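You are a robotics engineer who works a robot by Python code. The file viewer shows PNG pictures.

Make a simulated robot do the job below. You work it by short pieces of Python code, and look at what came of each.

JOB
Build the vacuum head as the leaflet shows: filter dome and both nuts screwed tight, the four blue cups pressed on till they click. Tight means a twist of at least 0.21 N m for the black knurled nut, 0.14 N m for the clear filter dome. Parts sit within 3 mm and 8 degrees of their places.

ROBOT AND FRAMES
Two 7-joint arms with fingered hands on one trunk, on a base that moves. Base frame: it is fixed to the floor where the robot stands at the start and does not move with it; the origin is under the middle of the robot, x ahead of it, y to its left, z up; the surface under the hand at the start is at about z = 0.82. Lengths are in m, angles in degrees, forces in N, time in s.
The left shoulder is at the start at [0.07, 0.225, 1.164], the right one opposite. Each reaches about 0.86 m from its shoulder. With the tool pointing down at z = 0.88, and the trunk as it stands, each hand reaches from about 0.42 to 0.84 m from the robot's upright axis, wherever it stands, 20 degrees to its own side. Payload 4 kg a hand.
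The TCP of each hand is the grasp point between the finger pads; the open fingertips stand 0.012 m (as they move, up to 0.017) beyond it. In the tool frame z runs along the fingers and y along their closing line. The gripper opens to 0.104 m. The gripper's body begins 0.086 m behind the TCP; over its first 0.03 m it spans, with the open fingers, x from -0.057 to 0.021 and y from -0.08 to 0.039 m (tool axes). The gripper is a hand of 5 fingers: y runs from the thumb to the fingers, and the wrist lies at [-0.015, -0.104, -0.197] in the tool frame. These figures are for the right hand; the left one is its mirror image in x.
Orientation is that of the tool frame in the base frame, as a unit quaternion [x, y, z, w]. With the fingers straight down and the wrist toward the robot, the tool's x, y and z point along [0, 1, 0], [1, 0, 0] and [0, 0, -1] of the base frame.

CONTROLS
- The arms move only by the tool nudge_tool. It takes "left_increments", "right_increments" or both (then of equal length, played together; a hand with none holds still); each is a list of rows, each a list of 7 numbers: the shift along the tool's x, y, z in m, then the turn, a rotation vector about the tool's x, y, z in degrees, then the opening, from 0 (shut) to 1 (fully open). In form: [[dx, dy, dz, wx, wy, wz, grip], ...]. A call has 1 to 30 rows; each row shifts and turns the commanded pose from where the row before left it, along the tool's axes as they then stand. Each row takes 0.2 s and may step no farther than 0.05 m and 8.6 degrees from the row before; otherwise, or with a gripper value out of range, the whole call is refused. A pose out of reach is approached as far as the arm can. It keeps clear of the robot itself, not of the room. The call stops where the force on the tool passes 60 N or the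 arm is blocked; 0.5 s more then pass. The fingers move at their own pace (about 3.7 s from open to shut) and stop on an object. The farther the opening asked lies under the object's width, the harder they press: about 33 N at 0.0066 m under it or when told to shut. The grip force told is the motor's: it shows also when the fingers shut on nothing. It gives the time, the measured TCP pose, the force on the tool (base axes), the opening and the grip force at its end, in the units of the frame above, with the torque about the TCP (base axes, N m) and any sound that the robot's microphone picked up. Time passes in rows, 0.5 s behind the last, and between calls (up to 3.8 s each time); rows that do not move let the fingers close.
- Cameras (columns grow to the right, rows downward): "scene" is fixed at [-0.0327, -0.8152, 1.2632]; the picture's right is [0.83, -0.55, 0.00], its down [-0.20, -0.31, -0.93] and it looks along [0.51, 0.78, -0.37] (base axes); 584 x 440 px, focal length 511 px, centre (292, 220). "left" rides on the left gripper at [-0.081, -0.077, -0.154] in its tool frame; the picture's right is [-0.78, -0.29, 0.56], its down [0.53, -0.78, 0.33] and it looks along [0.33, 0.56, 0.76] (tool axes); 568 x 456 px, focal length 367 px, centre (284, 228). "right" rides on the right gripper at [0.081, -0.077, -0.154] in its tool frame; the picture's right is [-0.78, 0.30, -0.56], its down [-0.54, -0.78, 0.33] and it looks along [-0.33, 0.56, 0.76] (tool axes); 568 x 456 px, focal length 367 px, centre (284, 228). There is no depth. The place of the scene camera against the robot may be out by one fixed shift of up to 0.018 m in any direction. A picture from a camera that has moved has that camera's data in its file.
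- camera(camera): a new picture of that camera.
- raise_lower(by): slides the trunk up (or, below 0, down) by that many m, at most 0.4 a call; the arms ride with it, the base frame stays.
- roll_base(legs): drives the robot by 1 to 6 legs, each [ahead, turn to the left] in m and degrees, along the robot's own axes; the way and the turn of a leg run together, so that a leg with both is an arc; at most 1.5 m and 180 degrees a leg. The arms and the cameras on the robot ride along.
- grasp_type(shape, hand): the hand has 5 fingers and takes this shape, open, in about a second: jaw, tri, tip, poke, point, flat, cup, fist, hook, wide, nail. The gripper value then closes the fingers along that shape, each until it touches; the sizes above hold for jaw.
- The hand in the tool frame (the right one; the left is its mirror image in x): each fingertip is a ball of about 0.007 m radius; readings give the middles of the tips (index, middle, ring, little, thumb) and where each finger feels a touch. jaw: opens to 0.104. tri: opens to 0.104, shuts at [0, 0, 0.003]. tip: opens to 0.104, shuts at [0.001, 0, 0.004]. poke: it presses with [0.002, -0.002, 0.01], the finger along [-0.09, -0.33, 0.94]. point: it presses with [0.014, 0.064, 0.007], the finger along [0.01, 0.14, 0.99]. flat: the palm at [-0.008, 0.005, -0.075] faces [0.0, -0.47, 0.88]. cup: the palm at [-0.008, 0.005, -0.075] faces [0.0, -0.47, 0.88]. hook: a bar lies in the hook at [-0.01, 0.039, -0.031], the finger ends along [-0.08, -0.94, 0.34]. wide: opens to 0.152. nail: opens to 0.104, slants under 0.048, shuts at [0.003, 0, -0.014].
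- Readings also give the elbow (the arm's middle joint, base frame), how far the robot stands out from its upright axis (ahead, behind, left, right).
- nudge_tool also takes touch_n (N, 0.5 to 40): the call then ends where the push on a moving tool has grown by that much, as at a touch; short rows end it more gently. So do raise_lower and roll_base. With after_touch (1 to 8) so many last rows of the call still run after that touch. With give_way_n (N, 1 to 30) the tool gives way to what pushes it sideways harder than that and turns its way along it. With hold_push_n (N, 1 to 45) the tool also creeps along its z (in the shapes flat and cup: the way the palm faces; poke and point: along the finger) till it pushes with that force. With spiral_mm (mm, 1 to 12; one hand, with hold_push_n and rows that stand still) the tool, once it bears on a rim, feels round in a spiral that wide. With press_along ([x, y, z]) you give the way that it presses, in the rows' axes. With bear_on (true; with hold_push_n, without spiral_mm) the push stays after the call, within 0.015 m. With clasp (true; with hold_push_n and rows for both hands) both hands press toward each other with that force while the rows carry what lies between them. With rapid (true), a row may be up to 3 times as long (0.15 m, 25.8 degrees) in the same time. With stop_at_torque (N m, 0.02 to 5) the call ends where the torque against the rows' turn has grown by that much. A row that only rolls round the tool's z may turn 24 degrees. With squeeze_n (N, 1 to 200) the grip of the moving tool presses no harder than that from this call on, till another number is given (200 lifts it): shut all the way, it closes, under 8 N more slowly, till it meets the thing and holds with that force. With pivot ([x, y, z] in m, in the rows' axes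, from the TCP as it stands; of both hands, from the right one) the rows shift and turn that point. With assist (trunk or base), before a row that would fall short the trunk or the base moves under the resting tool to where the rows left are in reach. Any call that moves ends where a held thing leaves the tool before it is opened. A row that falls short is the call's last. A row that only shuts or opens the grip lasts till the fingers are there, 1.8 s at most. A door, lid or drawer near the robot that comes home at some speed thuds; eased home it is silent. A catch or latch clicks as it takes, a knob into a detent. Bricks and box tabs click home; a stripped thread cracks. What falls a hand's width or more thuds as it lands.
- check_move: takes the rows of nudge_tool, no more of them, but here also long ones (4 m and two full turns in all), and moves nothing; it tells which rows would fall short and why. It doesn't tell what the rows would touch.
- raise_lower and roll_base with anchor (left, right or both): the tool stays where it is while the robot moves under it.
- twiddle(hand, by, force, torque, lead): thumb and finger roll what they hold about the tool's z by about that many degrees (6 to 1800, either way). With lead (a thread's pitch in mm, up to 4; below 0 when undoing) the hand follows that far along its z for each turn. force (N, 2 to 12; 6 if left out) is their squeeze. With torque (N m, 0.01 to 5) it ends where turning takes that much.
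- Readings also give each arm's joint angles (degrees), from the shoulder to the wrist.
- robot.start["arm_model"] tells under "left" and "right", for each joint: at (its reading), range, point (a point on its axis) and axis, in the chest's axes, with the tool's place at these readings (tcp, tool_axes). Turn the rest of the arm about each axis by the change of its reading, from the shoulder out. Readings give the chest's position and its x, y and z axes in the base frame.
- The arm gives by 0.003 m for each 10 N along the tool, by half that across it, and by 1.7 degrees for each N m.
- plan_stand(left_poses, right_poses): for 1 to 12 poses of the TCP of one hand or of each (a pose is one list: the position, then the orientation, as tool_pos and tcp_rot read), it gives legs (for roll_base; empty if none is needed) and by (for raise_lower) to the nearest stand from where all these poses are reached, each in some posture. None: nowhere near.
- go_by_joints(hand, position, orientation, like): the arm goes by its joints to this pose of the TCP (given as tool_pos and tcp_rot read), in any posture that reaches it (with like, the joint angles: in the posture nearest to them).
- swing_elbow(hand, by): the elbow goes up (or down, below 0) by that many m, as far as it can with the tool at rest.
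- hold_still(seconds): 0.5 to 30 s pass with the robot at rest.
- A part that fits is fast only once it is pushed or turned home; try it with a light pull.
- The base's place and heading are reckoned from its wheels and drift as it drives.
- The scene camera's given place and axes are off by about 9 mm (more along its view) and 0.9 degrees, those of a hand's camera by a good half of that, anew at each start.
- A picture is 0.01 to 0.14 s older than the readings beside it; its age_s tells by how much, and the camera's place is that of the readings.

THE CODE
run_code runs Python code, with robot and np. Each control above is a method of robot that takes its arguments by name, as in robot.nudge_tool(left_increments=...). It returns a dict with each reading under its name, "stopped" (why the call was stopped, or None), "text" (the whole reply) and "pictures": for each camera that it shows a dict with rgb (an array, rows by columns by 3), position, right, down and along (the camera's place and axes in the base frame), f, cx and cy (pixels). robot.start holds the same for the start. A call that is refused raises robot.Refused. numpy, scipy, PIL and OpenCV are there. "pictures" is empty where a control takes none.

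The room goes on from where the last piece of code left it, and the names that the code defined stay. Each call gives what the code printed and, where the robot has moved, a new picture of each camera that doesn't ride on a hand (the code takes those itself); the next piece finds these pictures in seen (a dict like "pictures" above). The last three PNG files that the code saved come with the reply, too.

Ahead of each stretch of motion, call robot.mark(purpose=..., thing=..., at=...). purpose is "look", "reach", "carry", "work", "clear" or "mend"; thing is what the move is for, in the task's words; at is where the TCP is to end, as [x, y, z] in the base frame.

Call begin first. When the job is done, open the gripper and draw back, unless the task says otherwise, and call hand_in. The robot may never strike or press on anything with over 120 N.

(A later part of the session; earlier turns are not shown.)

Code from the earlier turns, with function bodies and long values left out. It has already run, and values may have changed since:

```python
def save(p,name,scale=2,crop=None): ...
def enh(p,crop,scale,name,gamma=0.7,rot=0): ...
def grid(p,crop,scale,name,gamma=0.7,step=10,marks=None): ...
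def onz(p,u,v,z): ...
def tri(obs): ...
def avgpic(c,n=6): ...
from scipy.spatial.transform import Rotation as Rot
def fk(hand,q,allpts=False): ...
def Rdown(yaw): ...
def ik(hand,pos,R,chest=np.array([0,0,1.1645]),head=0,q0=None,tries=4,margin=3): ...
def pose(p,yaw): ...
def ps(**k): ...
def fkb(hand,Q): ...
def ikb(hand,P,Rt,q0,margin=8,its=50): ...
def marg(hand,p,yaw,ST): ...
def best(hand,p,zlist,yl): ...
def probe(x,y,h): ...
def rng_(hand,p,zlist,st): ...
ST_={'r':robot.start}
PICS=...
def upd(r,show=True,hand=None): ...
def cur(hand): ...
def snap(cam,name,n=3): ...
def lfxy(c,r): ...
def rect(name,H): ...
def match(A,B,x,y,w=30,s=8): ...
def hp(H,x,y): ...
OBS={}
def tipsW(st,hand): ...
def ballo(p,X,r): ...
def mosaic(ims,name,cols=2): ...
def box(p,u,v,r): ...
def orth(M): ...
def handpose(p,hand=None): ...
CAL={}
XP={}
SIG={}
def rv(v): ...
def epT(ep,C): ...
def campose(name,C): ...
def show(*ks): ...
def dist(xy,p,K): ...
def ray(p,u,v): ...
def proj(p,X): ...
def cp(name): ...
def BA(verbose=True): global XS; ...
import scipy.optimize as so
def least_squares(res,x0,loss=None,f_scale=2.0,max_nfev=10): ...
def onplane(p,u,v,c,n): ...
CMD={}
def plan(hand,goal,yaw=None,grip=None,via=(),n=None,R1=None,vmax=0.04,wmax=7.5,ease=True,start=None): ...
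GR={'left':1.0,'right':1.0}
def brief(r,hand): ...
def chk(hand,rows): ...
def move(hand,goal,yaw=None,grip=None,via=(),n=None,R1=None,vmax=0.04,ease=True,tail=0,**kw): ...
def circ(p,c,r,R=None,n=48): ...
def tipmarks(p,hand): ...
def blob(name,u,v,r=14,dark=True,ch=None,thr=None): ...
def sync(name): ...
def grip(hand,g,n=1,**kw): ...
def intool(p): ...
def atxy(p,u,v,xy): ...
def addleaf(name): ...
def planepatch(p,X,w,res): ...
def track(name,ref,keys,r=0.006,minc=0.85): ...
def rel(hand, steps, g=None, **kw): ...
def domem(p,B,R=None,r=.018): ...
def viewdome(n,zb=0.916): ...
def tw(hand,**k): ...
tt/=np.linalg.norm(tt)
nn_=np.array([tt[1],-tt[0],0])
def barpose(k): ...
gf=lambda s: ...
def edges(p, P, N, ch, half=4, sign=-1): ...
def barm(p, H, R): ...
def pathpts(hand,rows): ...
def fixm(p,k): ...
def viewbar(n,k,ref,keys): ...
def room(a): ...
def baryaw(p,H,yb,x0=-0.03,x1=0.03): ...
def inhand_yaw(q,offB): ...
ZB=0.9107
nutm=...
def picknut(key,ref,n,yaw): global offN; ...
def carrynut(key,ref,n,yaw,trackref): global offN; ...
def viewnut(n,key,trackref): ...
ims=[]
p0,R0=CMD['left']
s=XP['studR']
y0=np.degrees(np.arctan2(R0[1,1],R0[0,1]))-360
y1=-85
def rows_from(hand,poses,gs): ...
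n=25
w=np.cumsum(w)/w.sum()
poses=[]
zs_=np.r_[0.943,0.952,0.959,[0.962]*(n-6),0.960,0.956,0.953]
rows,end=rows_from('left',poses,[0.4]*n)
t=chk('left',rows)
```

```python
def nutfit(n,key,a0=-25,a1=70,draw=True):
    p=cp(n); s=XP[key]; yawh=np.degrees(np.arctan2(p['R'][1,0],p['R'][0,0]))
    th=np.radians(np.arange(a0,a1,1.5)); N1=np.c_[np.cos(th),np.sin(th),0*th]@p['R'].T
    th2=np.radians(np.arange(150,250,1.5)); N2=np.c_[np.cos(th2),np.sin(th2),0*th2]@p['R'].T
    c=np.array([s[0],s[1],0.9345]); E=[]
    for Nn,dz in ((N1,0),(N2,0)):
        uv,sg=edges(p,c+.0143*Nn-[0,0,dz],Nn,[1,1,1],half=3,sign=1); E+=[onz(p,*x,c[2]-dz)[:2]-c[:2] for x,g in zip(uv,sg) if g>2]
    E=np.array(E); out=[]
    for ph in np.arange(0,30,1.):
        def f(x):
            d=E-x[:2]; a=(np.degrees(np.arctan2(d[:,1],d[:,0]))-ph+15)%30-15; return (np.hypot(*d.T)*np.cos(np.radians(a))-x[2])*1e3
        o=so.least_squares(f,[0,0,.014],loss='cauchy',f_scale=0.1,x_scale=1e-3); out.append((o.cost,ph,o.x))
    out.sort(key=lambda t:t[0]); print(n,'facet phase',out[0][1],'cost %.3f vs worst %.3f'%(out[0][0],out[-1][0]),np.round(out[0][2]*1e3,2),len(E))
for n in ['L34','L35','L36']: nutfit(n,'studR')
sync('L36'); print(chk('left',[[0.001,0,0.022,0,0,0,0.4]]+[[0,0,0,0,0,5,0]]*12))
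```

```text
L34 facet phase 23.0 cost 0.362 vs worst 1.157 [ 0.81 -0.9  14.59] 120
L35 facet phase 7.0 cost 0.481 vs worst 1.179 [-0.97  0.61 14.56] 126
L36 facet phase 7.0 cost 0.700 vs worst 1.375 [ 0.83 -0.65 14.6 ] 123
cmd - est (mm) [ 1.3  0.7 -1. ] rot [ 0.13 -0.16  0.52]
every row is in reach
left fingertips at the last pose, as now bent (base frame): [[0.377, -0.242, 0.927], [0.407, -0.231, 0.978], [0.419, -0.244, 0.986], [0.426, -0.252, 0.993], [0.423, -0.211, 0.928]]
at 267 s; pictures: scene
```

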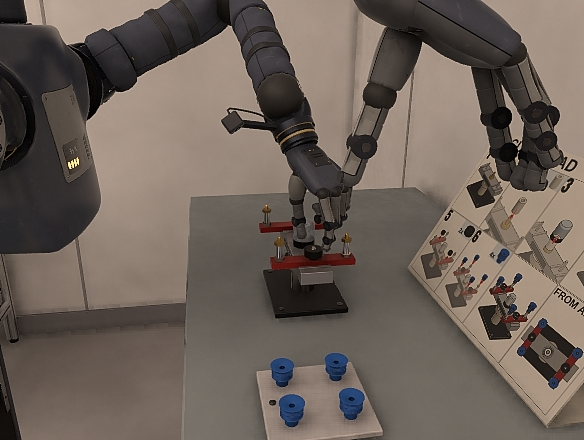

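```python
s=XP['studR']; g=s-Rdown(-85)@[0,-0.001,0]; g[2]=0.9317
move('left',g,-85,vmax=0.008)
grip('left',0,3,squeeze_n=25)
viewnut(37,'studR','L36')
```

```text
t=267.9 left pos [ 0.3989 -0.2264  0.932 ] yaw -85.1 zax [-0.     0.004 -1.   ] F [-0.7, 0.5, 0.1] T [-0.01, 0.01, 0.0] w 0.0406 gf 0.0
   tips [0.0002, 0.0273, 0.0038] [-0.0001, -0.0284, 0.0031] q [115.8, 24.9, -125.6, 116.6, 71.0, -28.6, 48.3] chest z 1.161
    left joints allow a turn about the tool's z of: [0.0, -140.0]
   off goal (mm) [-0.3  0.3  0.3]
t=269.8 left pos [ 0.396  -0.2268  0.9305] yaw -85.3 zax [-0.     0.004 -1.   ] F [-1.9, 0.4, 0.1] T [-0.01, 0.01, -0.11] w 0.0224 gf 24.5
   tips [-0.0007, 0.0167, 0.0036] [0.0027, -0.0193, 0.0021] q [115.7, 24.8, -125.6, 116.8, 70.8, -28.5, 48.4] chest z 1.162
    left_mean force: [0.37, -0.06, 0.19]
    left_touch: [[0.0003, 0.014, 0.0037], -, -, -, [0.0021, -0.0153, 0.0014]]
    right_mean force: [0.1, 0.12, 0.07]
    left joints allow a turn about the tool's z of: [0.0, -140.0]
L37 leaflet matches 9
tracked [('tray_b', 0.98, [-0.2, 1.3]), ('cup_fl', 0.99, [0.3, 1.3]), ('cup_bl', 0.99, [-0.0, 1.4]), ('cup_br', 0.99, [0.1, 1.8])]
est [ 0.3966 -0.226   0.9315] nut top z 0.9360 in tool [ 0.0024 -0.0001 -0.0045]
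at 270 s; pictures: scene, b.png
```

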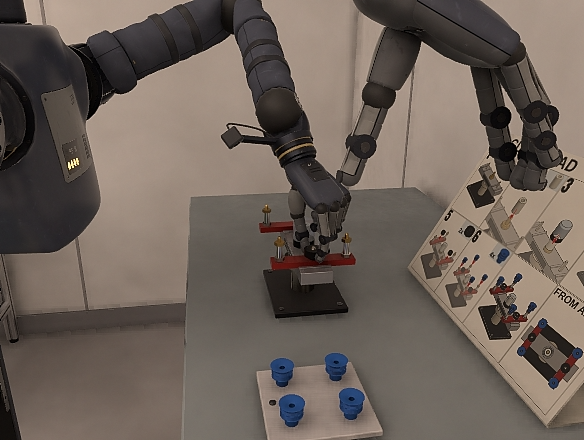

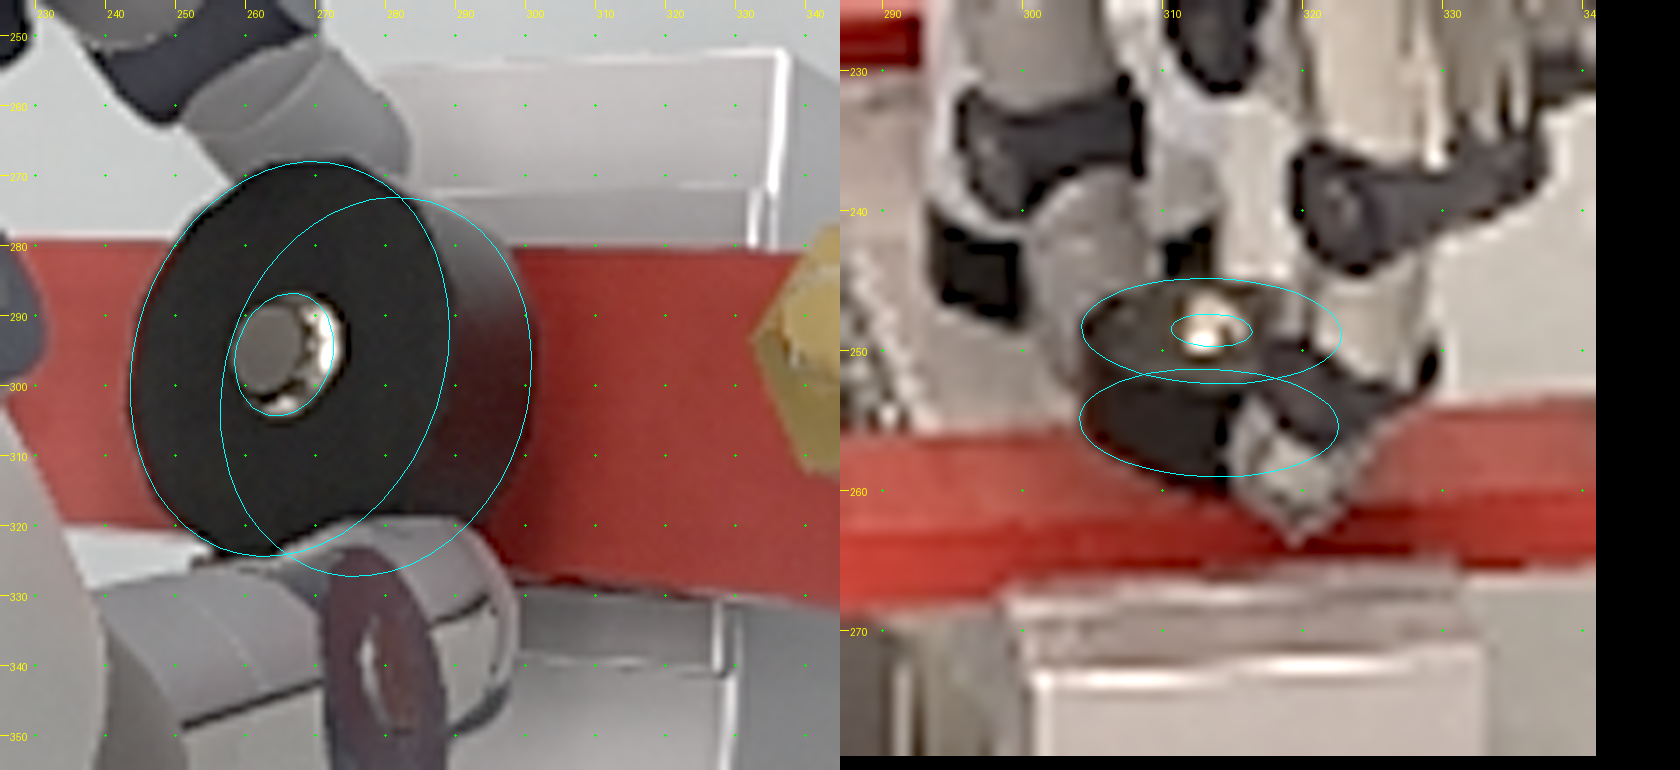

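```python
robot.mark(purpose='work',thing='black knurled nut on the right stud',at=[0.399,-0.226,0.931])
def turn(hand,deg,step=2.0,**kw):
    n=int(round(abs(deg)/step)); r=robot.nudge_tool(**{hand+'_increments':[[0,0,0,0,0,deg/n,GR[hand]]]*n},**kw); upd(r,False); CMD[hand]=None; brief(r,hand); return r
turn('left',26,stop_at_torque=0.34)
viewnut(38,'studR','L36'); nutfit('L37','studR'); nutfit('L38','studR')
```

```text
t=272.7 left pos [ 0.4    -0.2255  0.9314] yaw -110.7 zax [-0.002  0.    -1.   ] F [0.6, -3.1, 0.5] T [-0.06, 0.01, 0.16] w 0.0218 gf 25.1
   tips [-0.0001, 0.0179, 0.0044] [-0.0048, -0.0186, 0.002] q [105.5, 29.8, -115.1, 107.8, 107.5, -33.4, -14.5] chest z 1.1634
    left_touch: [[0.0007, 0.0148, 0.0033], -, -, -, [-0.0046, -0.0127, 0.0023]]
    left joints allow a turn about the tool's z of: [170.0, -10.0]
L38 leaflet matches 2
tracked [('tray_b', 0.99, [-0.6, 1.5]), ('cup_fl', 0.99, [-0.6, 1.4]), ('cup_bl', 0.99, [-0.7, 1.4]), ('cup_fr', 0.98, [-0.6, 1.6]), ('cup_br', 0.99, [-0.8, 1.5])]
est [ 0.4    -0.2254  0.9317] nut top z 0.9358 in tool [-0.0008  0.0006 -0.0041]
L37 facet phase 9.0 cost 0.639 vs worst 1.232 [ 0.82 -0.65 14.57] 116
L38 facet phase 7.0 cost 0.707 vs worst 1.318 [ 0.51 -0.74 14.61] 118
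at 273 s; pictures: scene, b.png
```

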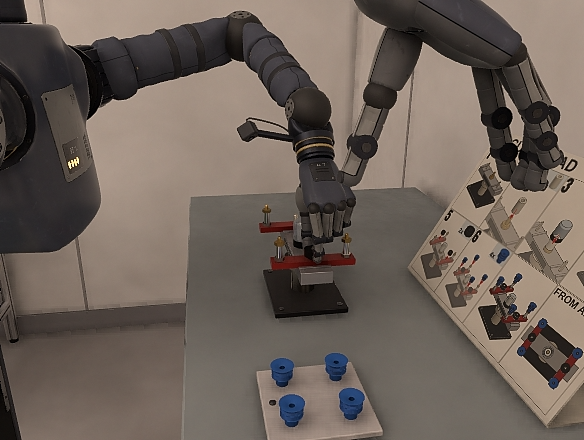

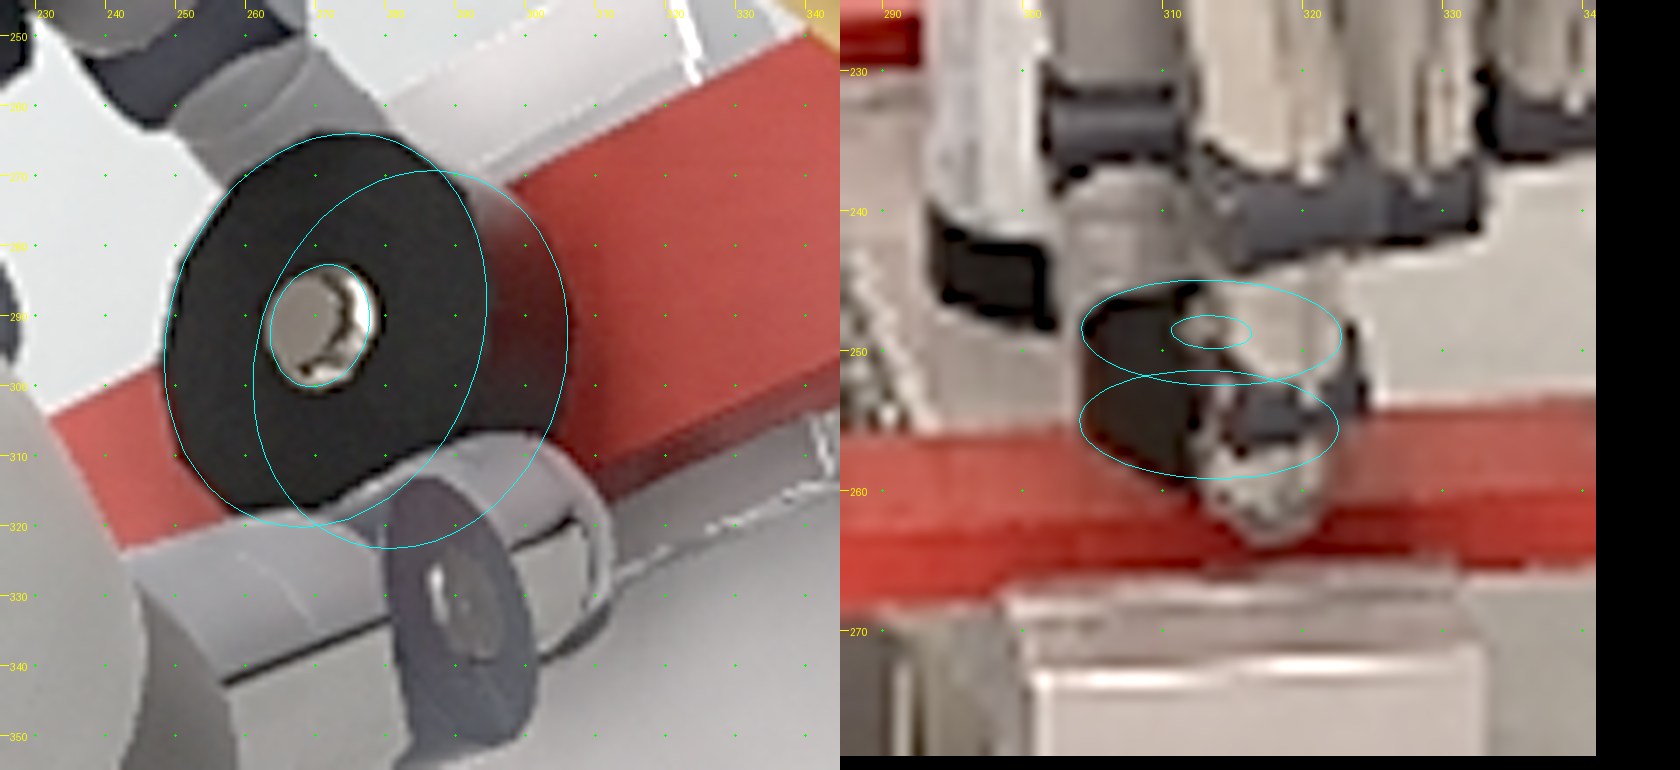

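```python
turn('left',12,stop_at_torque=0.13)
viewnut(39,'studR','L36'); nutfit('L39','studR')
```

```text
t=274.3 left pos [ 0.3998 -0.2269  0.9317] yaw -116.7 zax [ 0. -0. -1.] F [-0.6, 0.1, 0.4] T [0.01, 0.0, 0.27] w 0.021 gf 24.9
   tips [-0.0001, 0.0179, 0.0044] [-0.0054, -0.0185, 0.0025] q [103.0, 29.8, -112.0, 105.1, 113.0, -37.4, -25.5] chest z 1.1613
    left_touch: [[-0.0009, 0.0139, 0.0042], -, -, -, [-0.0052, -0.0136, 0.0034]]
    left joints allow a turn about the tool's z of: [160.0, -10.0]
    stopped in row 4 (left hand): the torque grew by the amount asked; the commanded pose is now the measured one
   STOPPED: stopped in row 4 (left hand): the torque grew by the amount asked; the commanded pose is now the measured one
L39 leaflet matches 0
tracked [('tray_b', 0.97, [0.6, 0.1]), ('cup_fl', 0.99, [0.4, -0.2]), ('cup_bl', 0.99, [0.4, -0.1]), ('cup_fr', 0.98, [0.7, -0.1]), ('cup_br', 0.99, [0.6, 0.1])]
est [ 0.4    -0.2262  0.9315] nut top z 0.9360 in tool [-0.0011 -0.0001 -0.0045]
L39 facet phase 5.0 cost 0.757 vs worst 1.313 [ 0.14 -1.02 14.6 ] 118
at 274 s; pictures: scene, b.png
```

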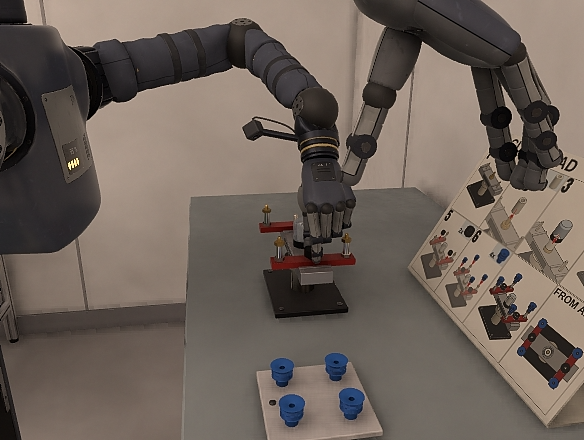

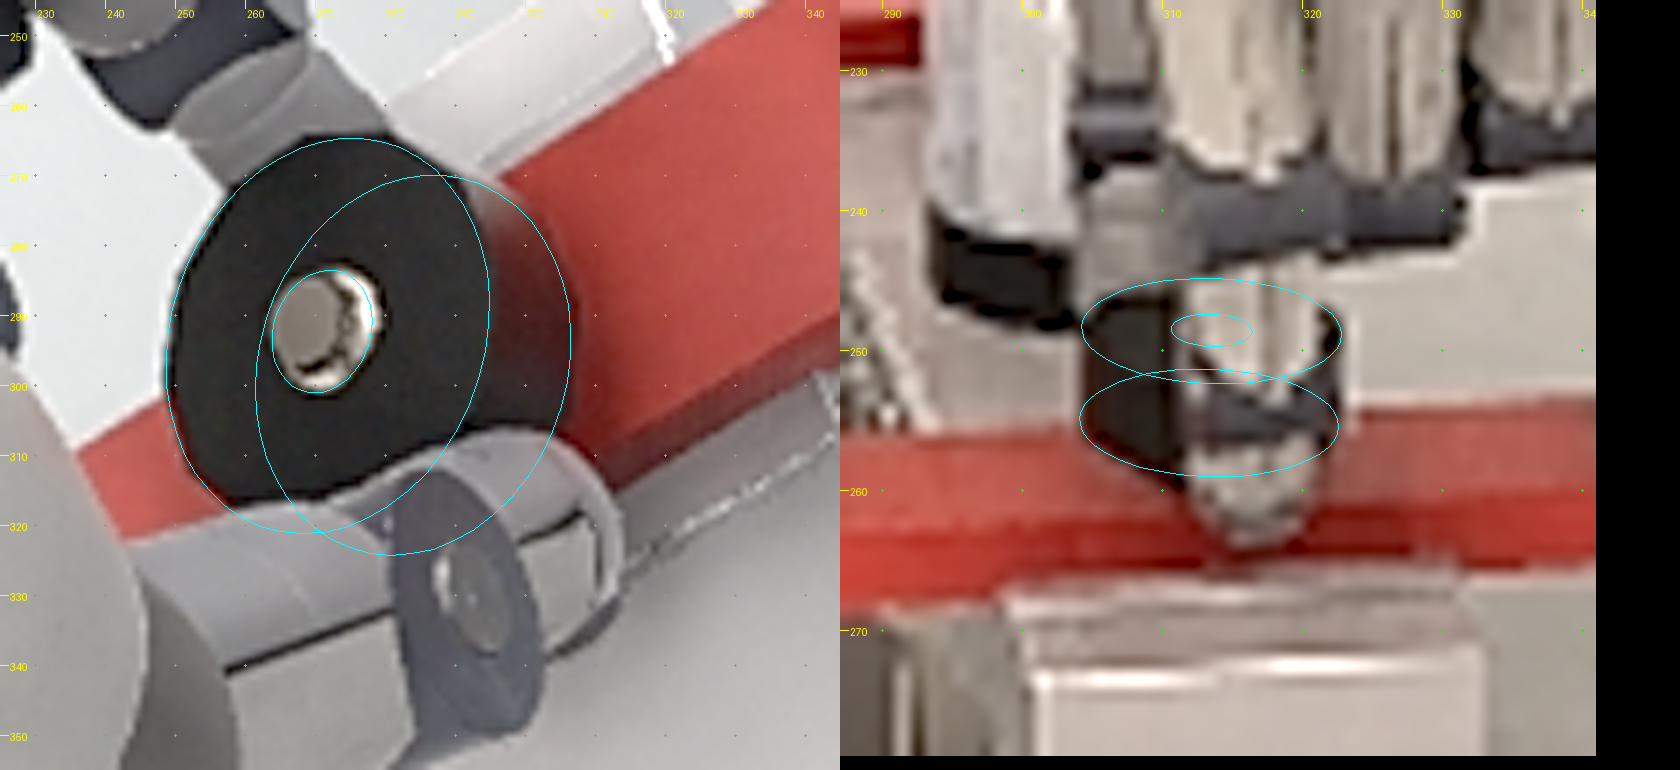

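```python
robot.mark(purpose='clear',thing='black knurled nut on the right stud',at=[0.40,-0.226,0.99])
grip('left',0.42)
p0,R0=cur('left'); te,Re=epT(3,CAL); CMD['left']=(Re@p0+te,Re@R0); p0=CMD['left'][0]
N=XP['nutB_top'].copy(); pin=np.array([-0.0003,-0.001,0]); yw=-45
g=N-Rdown(yw)@pin; g[2]=0.862
kw=dict(via=[[p0[0],p0[1],1.05],[g[0]-0.03,g[1]-0.03,0.98]])
rows,_=plan('left',g,yw,0.42,**kw); t=chk('left',rows+[[0,0,0.03,0,0,0,0.42]]); print(len(rows),t.split('\n')[0]); PP=pathpts('left',rows)
print(np.c_[(PP-XP['spigot'])@nn_,(PP-XP['spigot'])@tt,PP[:,2]][:9])
if t.startswith('every'):
    robot.mark(purpose='reach',thing='far black knurled nut',at=[float(g[0]),float(g[1]),0.834])
    move('left',g,yw,0.42,**kw); snap('left','L40'); p=cp('L40'); save(p,'b.png',1.5)
    OBS['nutB_top']['L40']=blob('L40',*proj(p,N),12); BA(0); p=cp('L40'); N=XP['nutB_top'].copy(); print(p['t'],p['R'].T@(N-p['t']))
    grid(p,(240,240,360,360),5,'a.png',marks=nutm(p,N),gamma=0.6)
```

```text
t=275.8 left pos [ 0.3999 -0.2269  0.9315] yaw -117.3 zax [ 0.002 -0.    -1.   ] F [0.5, -0.6, 0.7] T [-0.01, 0.0, 0.0] w 0.0436 gf 0.0
   tips [0.0002, 0.0292, 0.0043] [-0.001, -0.0294, 0.0025] q [102.8, 29.8, -111.8, 104.9, 113.3, -37.8, -26.3] chest z 1.1613
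    left_mean force: [-0.33, -0.02, 0.09]
    right_mean force: [0.25, -0.29, -0.08]
    left joints allow a turn about the tool's z of: [160.0, -10.0]
20 every row is in reach
[[ 0.0016 -0.0751  0.9442]
 [ 0.0016 -0.075   0.9696]
 [ 0.0052 -0.0652  1.0055]
 [ 0.0163 -0.0343  1.0233]
 [ 0.029   0.0013  1.0276]
 [ 0.0419  0.0371  1.0277]
 [ 0.0548  0.0729  1.0257]
 [ 0.0676  0.1086  1.0222]
 [ 0.0804  0.1442  1.0178]]
t=280.3 left pos [0.7847 0.1695 0.8598] yaw -45.2 zax [-0.    -0.004 -1.   ] F [0.1, 0.0, 0.1] T [0.02, 0.02, -0.01] w 0.0435 gf 0.0
   tips [0.0002, 0.0292, 0.0043] [-0.001, -0.0294, 0.0025] q [93.7, 66.3, -117.4, 62.7, 126.0, -36.8, -37.2] chest z 1.1612
    left joints allow a turn about the tool's z of: [40.0, -10.0]
   off goal (mm) [ 2.2 -1.  -2.2]
blob L40 [302.16 299.28] axes [13.16 14.21] label 1
[0.783  0.1733 0.8594] [-0.0028  0.0008  0.0233]
at 280 s; pictures: scene, b.png, a.png
```

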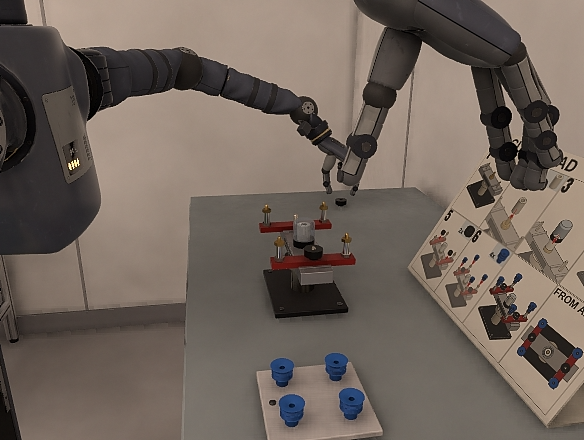

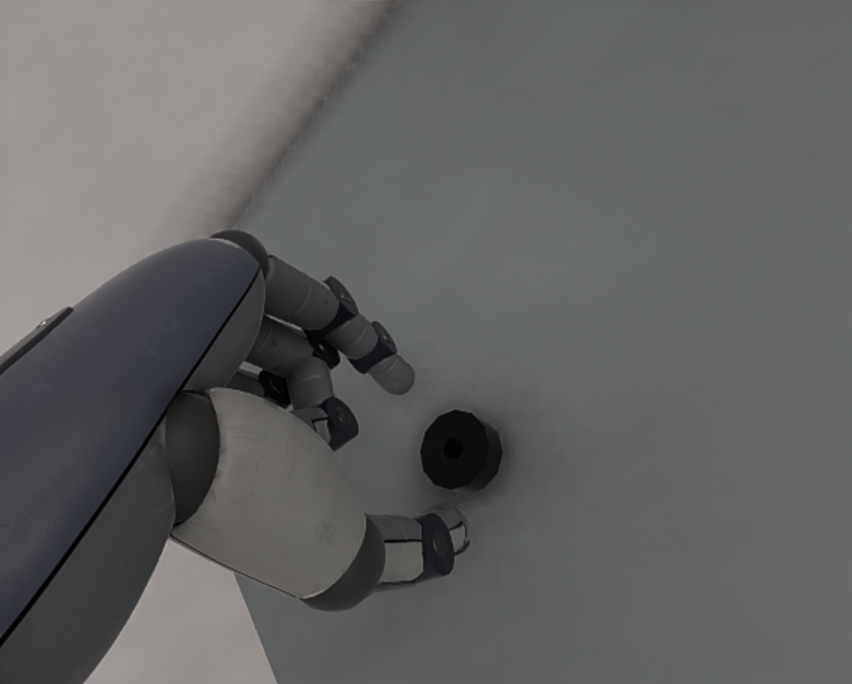

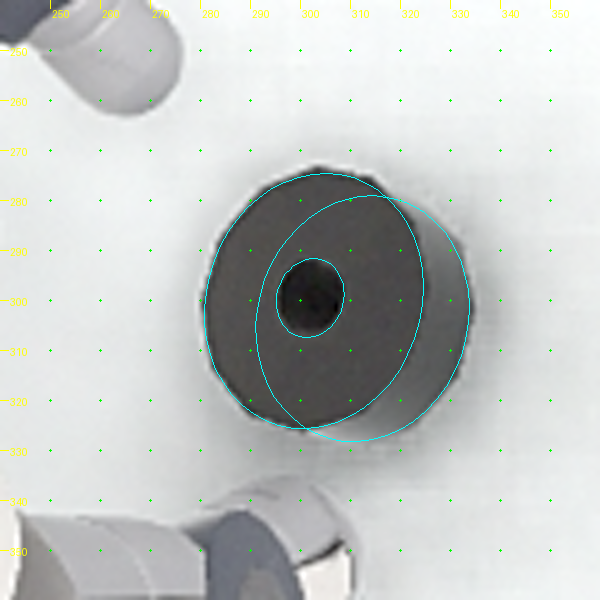

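```python
picknut('nutB_top','L40',41,-45)
```

```text
cmd - est (mm) [-0.5 -2.8  2.6] rot [ 0.28 -0.03 -0.08]
t=281.5 left pos [0.7825 0.1667 0.836 ] yaw -45.2 zax [-0.003  0.003 -1.   ] F [-0.4, 0.6, 0.4] T [0.0, 0.0, -0.02] w 0.0435 gf 0.0
   tips [0.0002, 0.0292, 0.0043] [-0.001, -0.0294, 0.0025] q [90.2, 64.5, -117.8, 61.3, 128.5, -33.9, -39.1] chest z 1.1627
    left joints allow a turn about the tool's z of: [40.0, -10.0]
   off goal (mm) [-0.  -3.5  1.8]
L41 leaflet matches 0
blob L41 [273.31 297.29] axes [13.62 16.91] label 1
nut in tool [ 0.0009 -0.0009 -0.0004]
t=283.0 left pos [0.7829 0.1666 0.8363] yaw -45.2 zax [-0.002  0.004 -1.   ] F [0.9, 0.0, -0.4] T [0.0, 0.01, 0.01] w 0.0237 gf 10.3
   tips [0.0, 0.0154, 0.0036] [-0.0001, -0.0219, 0.0034] q [90.2, 64.5, -117.7, 61.2, 128.5, -34.0, -39.1] chest z 1.1627
    left_mean force: [-0.08, 0.14, -0.01]
    left_touch: [[-0.0002, 0.0115, 0.0039], -, -, -, [-0.0007, -0.0161, 0.0024]]
    right_mean force: [-0.09, 0.08, 0.0]
    left joints allow a turn about the tool's z of: [40.0, -10.0]
blob L42 [274.06 299.36] axes [13.75 17.  ] label 1
offN [ 0.0008 -0.0022 -0.0004]
at 283 s; pictures: scene, a.png
```

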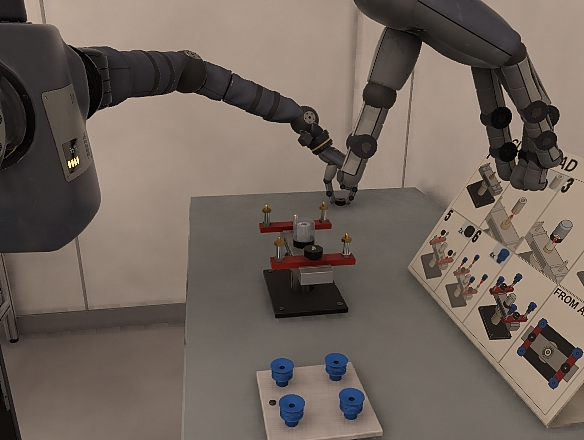

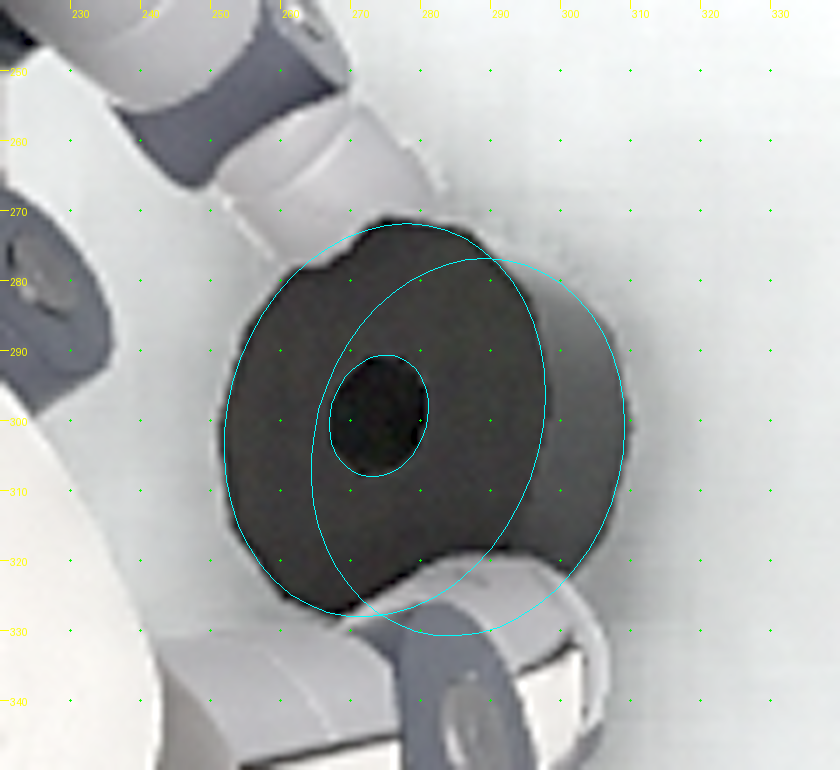

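```python
carrynut('studL','L41',43,-85,'L26')
```

```text
cmd - est (mm) [ 0.9  0.7 -1.5] rot [-0.23 -0.14 -0.1 ]
every row is in reach
[[ 0.0872  0.1681  0.9913]
 [ 0.0704  0.1352  0.9983]
 [ 0.0535  0.1019  1.0032]
 [ 0.0364  0.0684  1.0056]
 [ 0.0193  0.0348  1.0049]
 [ 0.0033  0.0034  0.994 ]
 [ 0.0004 -0.0023  0.9704]
 [ 0.0004 -0.0023  0.9579]]
t=286.7 left pos [ 0.4577 -0.0922  0.9568] yaw -85.3 zax [-0.     0.002 -1.   ] F [-0.4, 0.2, 0.0] T [0.01, 0.03, -0.02] w 0.0235 gf 10.1
   tips [0.0, 0.0154, 0.0036] [-0.0001, -0.0219, 0.0034] q [114.9, 57.5, -120.9, 125.3, 88.8, -38.3, 10.9] chest z 1.1613
    left_touch: [[0.0002, 0.012, 0.0045], -, -, -, [0.0001, -0.016, 0.0027]]
    left joints allow a turn about the tool's z of: [190.0, -170.0]
   off goal (mm) [-2.1 -1.5 -1.1]
L43 leaflet matches 24
tracked [('scr_fl', 0.97, [-0.7, -1.6]), ('tray_b', 0.95, [-0.4, -1.8])]
blob L43 [273.99 299.28] axes [13.94 16.8 ] label 1
offN [ 0.0008 -0.0022 -0.0004]
est [ 0.4581 -0.0904  0.9569] to stud [ 0.0016 -0.0003 -0.006 ]
at 287 s; pictures: scene, a.png, b.png
```

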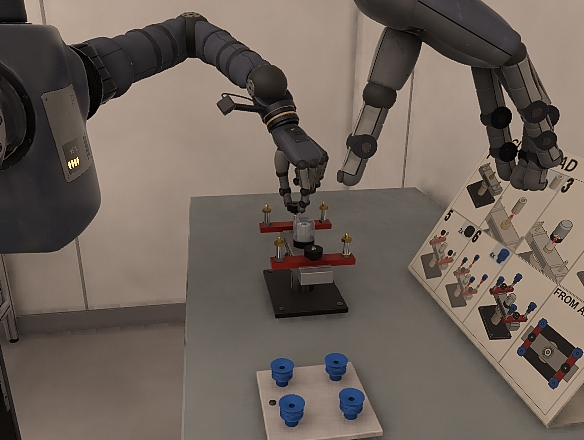

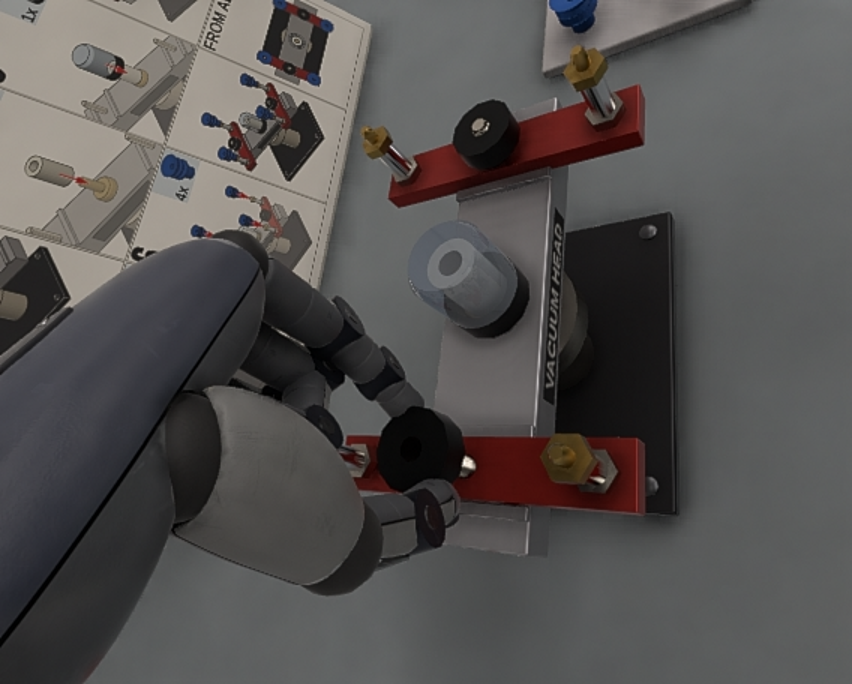

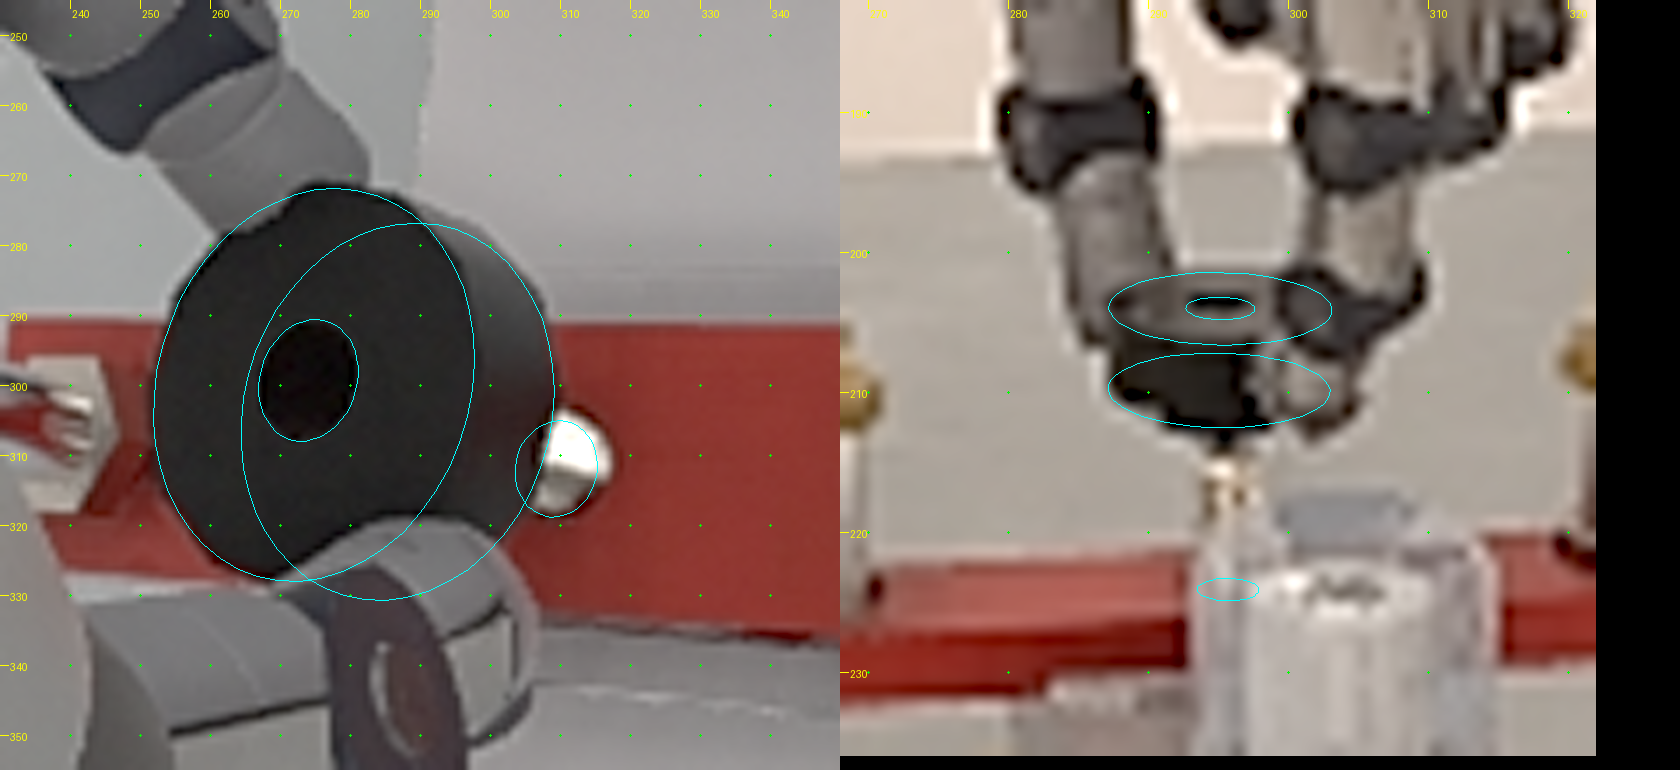

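```python
def tipguess(k):
    s=XP['stud'+k[0]]; return np.array([s[0],s[1],0.9595])+(0.052 if k[1]=='f' else -0.052)*nn_
ims=[];lst=[('L43','Rn'),('L43','Rf'),('L43','Ln'),('L26','Rn'),('L26','Rf'),('L36','Rn'),('L35','Rf'),('L28','Ln'),('L39','Rn')]
for n,k in lst:
    p=cp(n); u,v=proj(p,tipguess(k)); ims.append(grid(p,box(p,u+3,v+2,13),14,None,gamma=0.9,step=5,marks=[(u,v)]))
p=cp('L43'); u,v=proj(p,XP['studR']); ims.append(grid(p,box(p,u,v,13),14,None,gamma=0.9,step=5,marks=[(u,v)]))
mosaic(ims,'a.png',5)
snap('scene','S44')
ims=[]
for k in ['Rn','Rf','Ln','Lf']:
    p=cp('S44'); u,v=proj(p,tipguess(k)); ims.append(grid(p,box(p,u,v+3,9),20,None,gamma=1.1,step=5,marks=[(u,v)]))
mosaic(ims,'b.png',4)
```

```text
at 287 s; pictures: a.png, b.png
```

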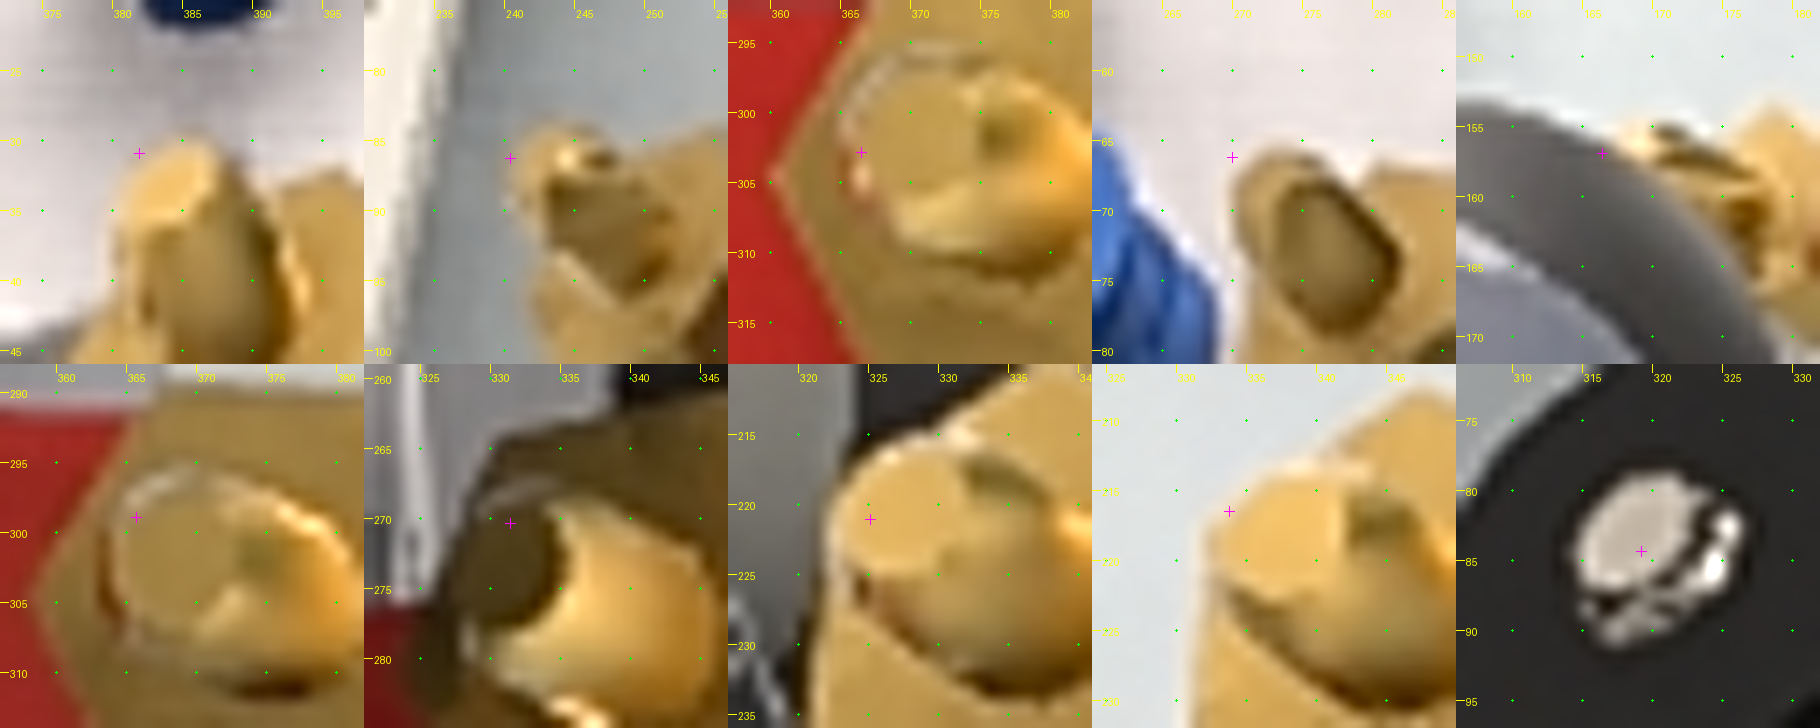

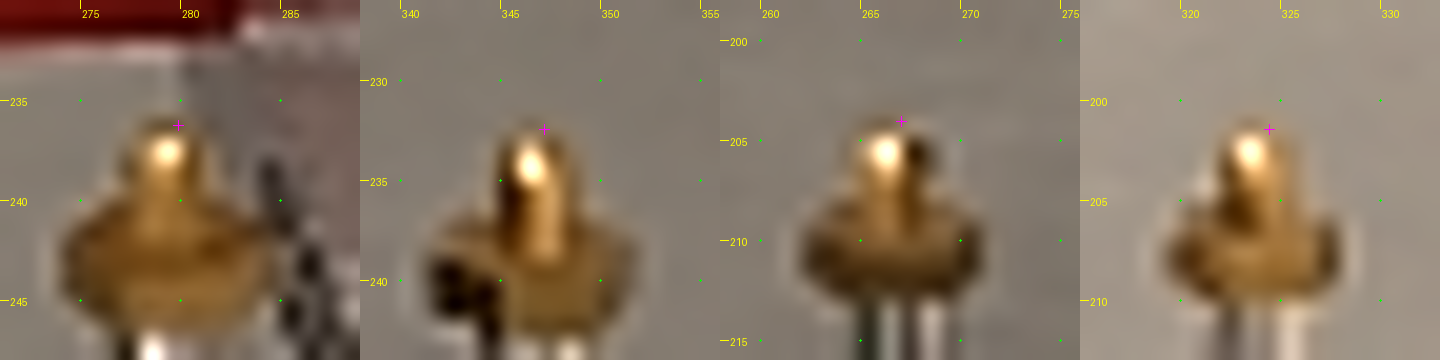

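```python
OBS['studR']['L43']=(318.5,82.8); OBS['studR']['L34']=(266.7,292.7); OBS['studR']['L35']=(259.2,298.8); OBS['studR']['L33']=(271.8,293.7)
OBS['Rn']={'L43':(384.0,33.3),'L39':(337.6,218.3),'S44':(279.3,236.7)}
OBS['Rf']={'L43':(243.0,86.8),'L35':(331,273.3),'S44':(346.6,233.0)}
OBS['Ln']={'L43':(370.8,301.3),'L28':(327.4,220.5),'S44':(266.6,204.5)}
OBS['studL']['L28']=(258.8,293.6); SIG[('studL','L28')]=1.0
BA(1); show('Rn','Rf','Ln','studL','studR')
p=cp('L43'); Hh=p['t']+p['R']@offN; R=p['R']; print('est',p['t'],'to stud',XP['studL']-(Hh+.0142*R[:,2]))
sb=XP['studL'].copy(); sb[2]=ZB+.008
grid(p,(260,275,340,335),9,'a.png',marks=nutm(p,Hh,R)+[circ(p,sb,.004)],gamma=0.6);
```

```text
L1 rms 0.13 [('plate_fr', [0.0, 1.0])]
cost 109.55242005134173
scene [  1.2  16.6 -11.3   6.1 -17.8  -9.5] +- [0.6 0.5 0.5 0.6 0.8 0.6]
left [ -4.3  -1.3   2.4  -0.8  -1.4 -10.1] +- [0.2 0.2 0.4 0.6 0.6 0.6]
right [-1.4  6.4  0.6  4.7 -8.8 -0.3] +- [0.6 0.6 0.5 1.4 1.2 1.5]
('K', 'scene') [ 0. -0.  0. -0.] +- [0. 0. 0. 0.]
('K', 'left') [-0. -0. -0.  0.] +- [0. 0. 0. 0.]
('K', 'right') [ 0.  0.  0. -0.] +- [0. 0. 0. 0.]
('ep', 0) [-0.4  0.9 -4.6] +- [0.5 0.9 1.3]
('ep', 2) [0.  0.2 0.9] +- [0.7 4.5 5.2]
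('ep', 3) [-0.7 -1.5  5.9] +- [0.2 0.3 0.6]
Rn [ 0.3514 -0.2032  0.9584] [0.3 0.5 0.5]
Rf [ 0.4456 -0.2469  0.9581] [0.3 0.4 0.5]
Ln [ 0.4116 -0.0675  0.9585] [0.3 0.4 0.6]
studL [ 0.4599 -0.0887  0.9378] [0.3 0.3 0.4]
studR [ 0.399  -0.2257  0.9379] [0.3 0.3 0.4]
est [ 0.4584 -0.0903  0.9569] to stud [ 0.0009 -0.0007 -0.0053]
at 287 s; pictures: a.png
```

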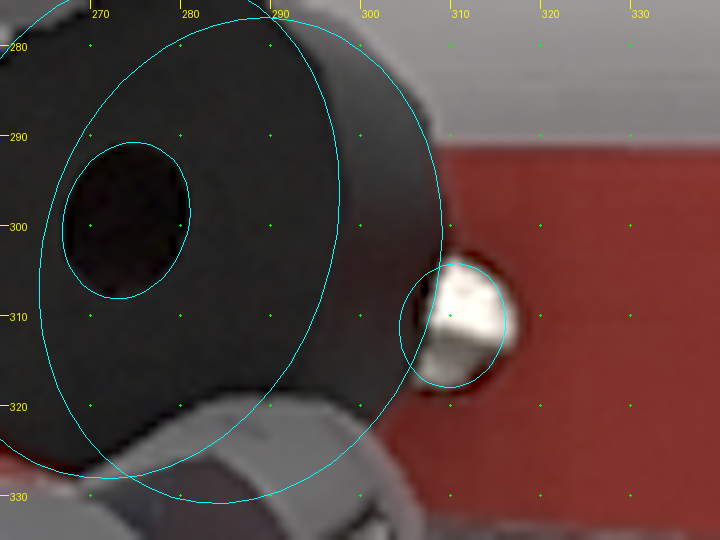

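```python
sync('L43')
rel('left',[[0.0008,-0.0006,-0.0015]]+[[0,0,-0.0012]]*18,touch_n=3)
viewnut(45,'studL','L43')
```

```text
cmd - est (mm) [ 1.4 -0.4  1. ] rot [-0.09 -0.02 -0.05]
t=288.6 left pos [ 0.4591 -0.0933  0.9529] yaw -85.2 zax [-0.     0.002 -1.   ] F [0.1, 0.3, 0.4] T [0.0, -0.02, 0.0] w 0.0235 gf 10.4
   tips [0.0, 0.0154, 0.0036] [-0.0001, -0.0219, 0.0034] q [114.2, 57.0, -120.9, 124.9, 87.8, -37.8, 11.5] chest z 1.1612
    left_touch: [[0.0001, 0.0131, 0.0037], -, -, -, [0.0004, -0.0159, 0.0028]]
    left joints allow a turn about the tool's z of: [190.0, -170.0]
    stopped in row 7 (left hand): the force on the tool changed by as much as was asked; the commanded pose now lies on the row's line, as far along as the tool got
   STOPPED: stopped in row 7 (left hand): the force on the tool changed by as much as was asked; the commanded pose now lies on the row's line, as far along as the tool got
L45 leaflet matches 23
tracked [('scr_fl', 0.99, [0.5, -0.0]), ('tray_b', 0.99, [0.4, -0.3])]
est [ 0.4589 -0.0925  0.9532] nut top z 0.9552 in tool [ 0.0013 -0.0037 -0.002 ]
at 289 s; pictures: scene, b.png
```

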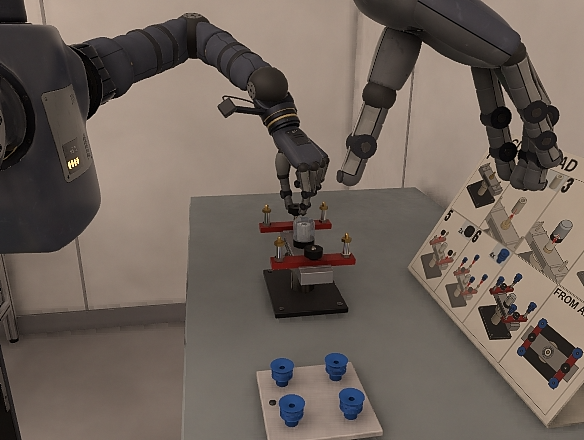

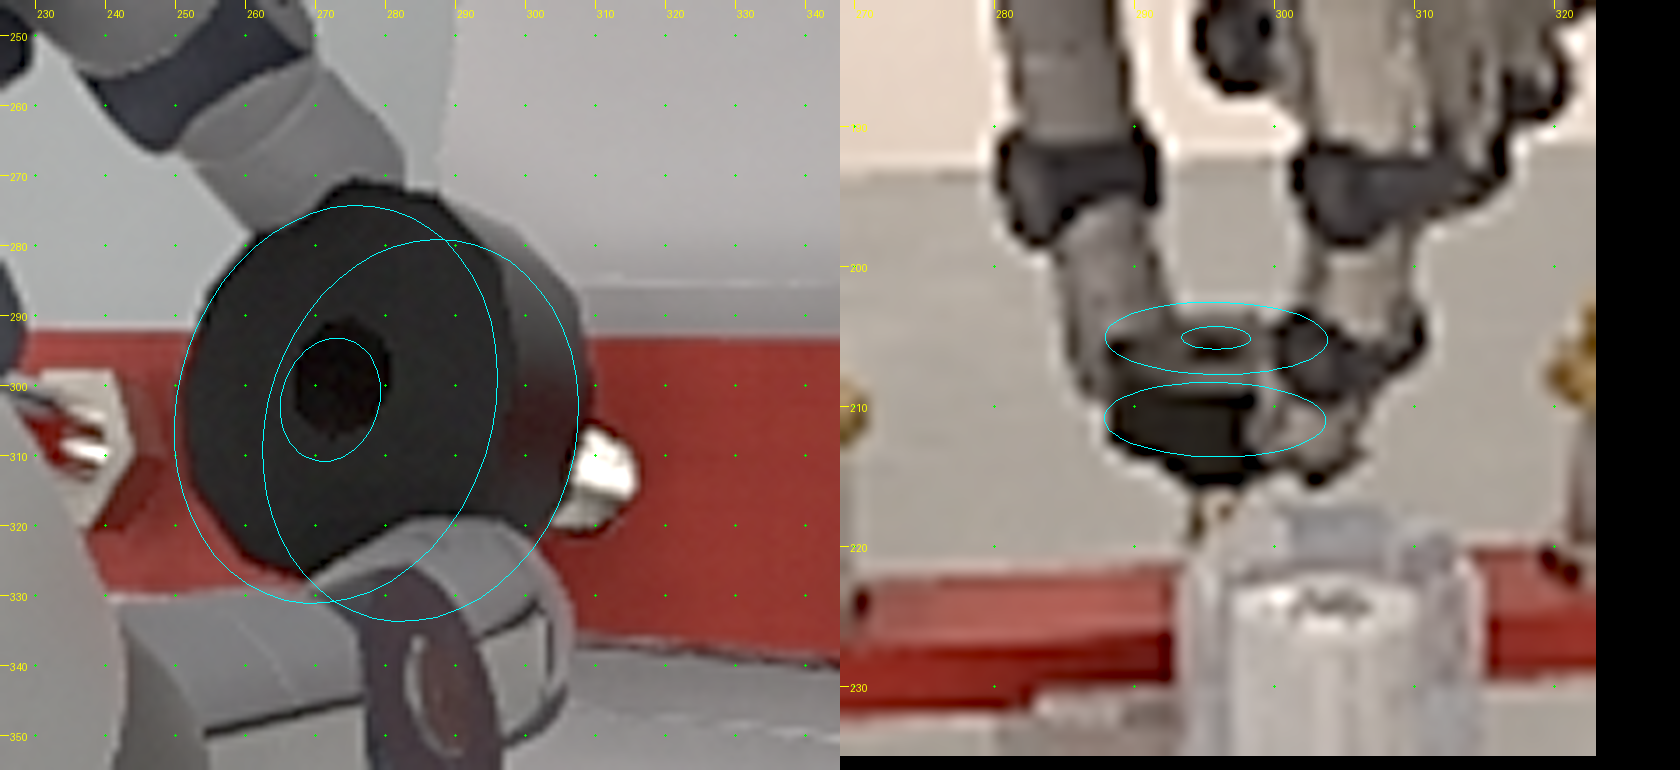

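```python
p=cp('L45'); Hh=p['t']+p['R']@offN; d=XP['studL']-(Hh+.0142*p['R'][:,2]); print(d)
sync('L45')
rel('left',[[d[0],d[1],0],[0,0,-0.0006]]+[[0,0,-0.0012]]*15,touch_n=3)
viewnut(46,'studL','L43')
```

```text
[ 0.0004  0.0015 -0.0016]
cmd - est (mm) None rot None
t=292.5 left pos [ 0.4601 -0.0907  0.9392] yaw -85.3 zax [ 0.  0. -1.] F [0.0, -0.5, 0.9] T [0.02, -0.01, -0.03] w 0.0243 gf 10.7
   tips [0.0, 0.0154, 0.0036] [0.0006, -0.0207, 0.0027] q [112.1, 57.1, -121.5, 124.8, 85.2, -36.5, 12.1] chest z 1.1612
    left_touch: [[0.0004, 0.0118, 0.004], -, -, -, [-0.0004, -0.016, 0.0022]]
    left joints allow a turn about the tool's z of: [190.0, -140.0]
    stopped in row 17 (left hand): the force on the tool changed by as much as was asked; the commanded pose now lies on the row's line, as far along as the tool got
   STOPPED: stopped in row 17 (left hand): the force on the tool changed by as much as was asked; the commanded pose now lies on the row's line, as far along as the tool got
L46 leaflet matches 24
tracked [('scr_fl', 0.98, [-0.1, 0.8]), ('tray_b', 0.98, [-0.1, 0.7])]
est [ 0.4594 -0.0907  0.9385] nut top z 0.9398 in tool [ 0.0006 -0.0019 -0.0013]
at 292 s; pictures: scene, b.png
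```

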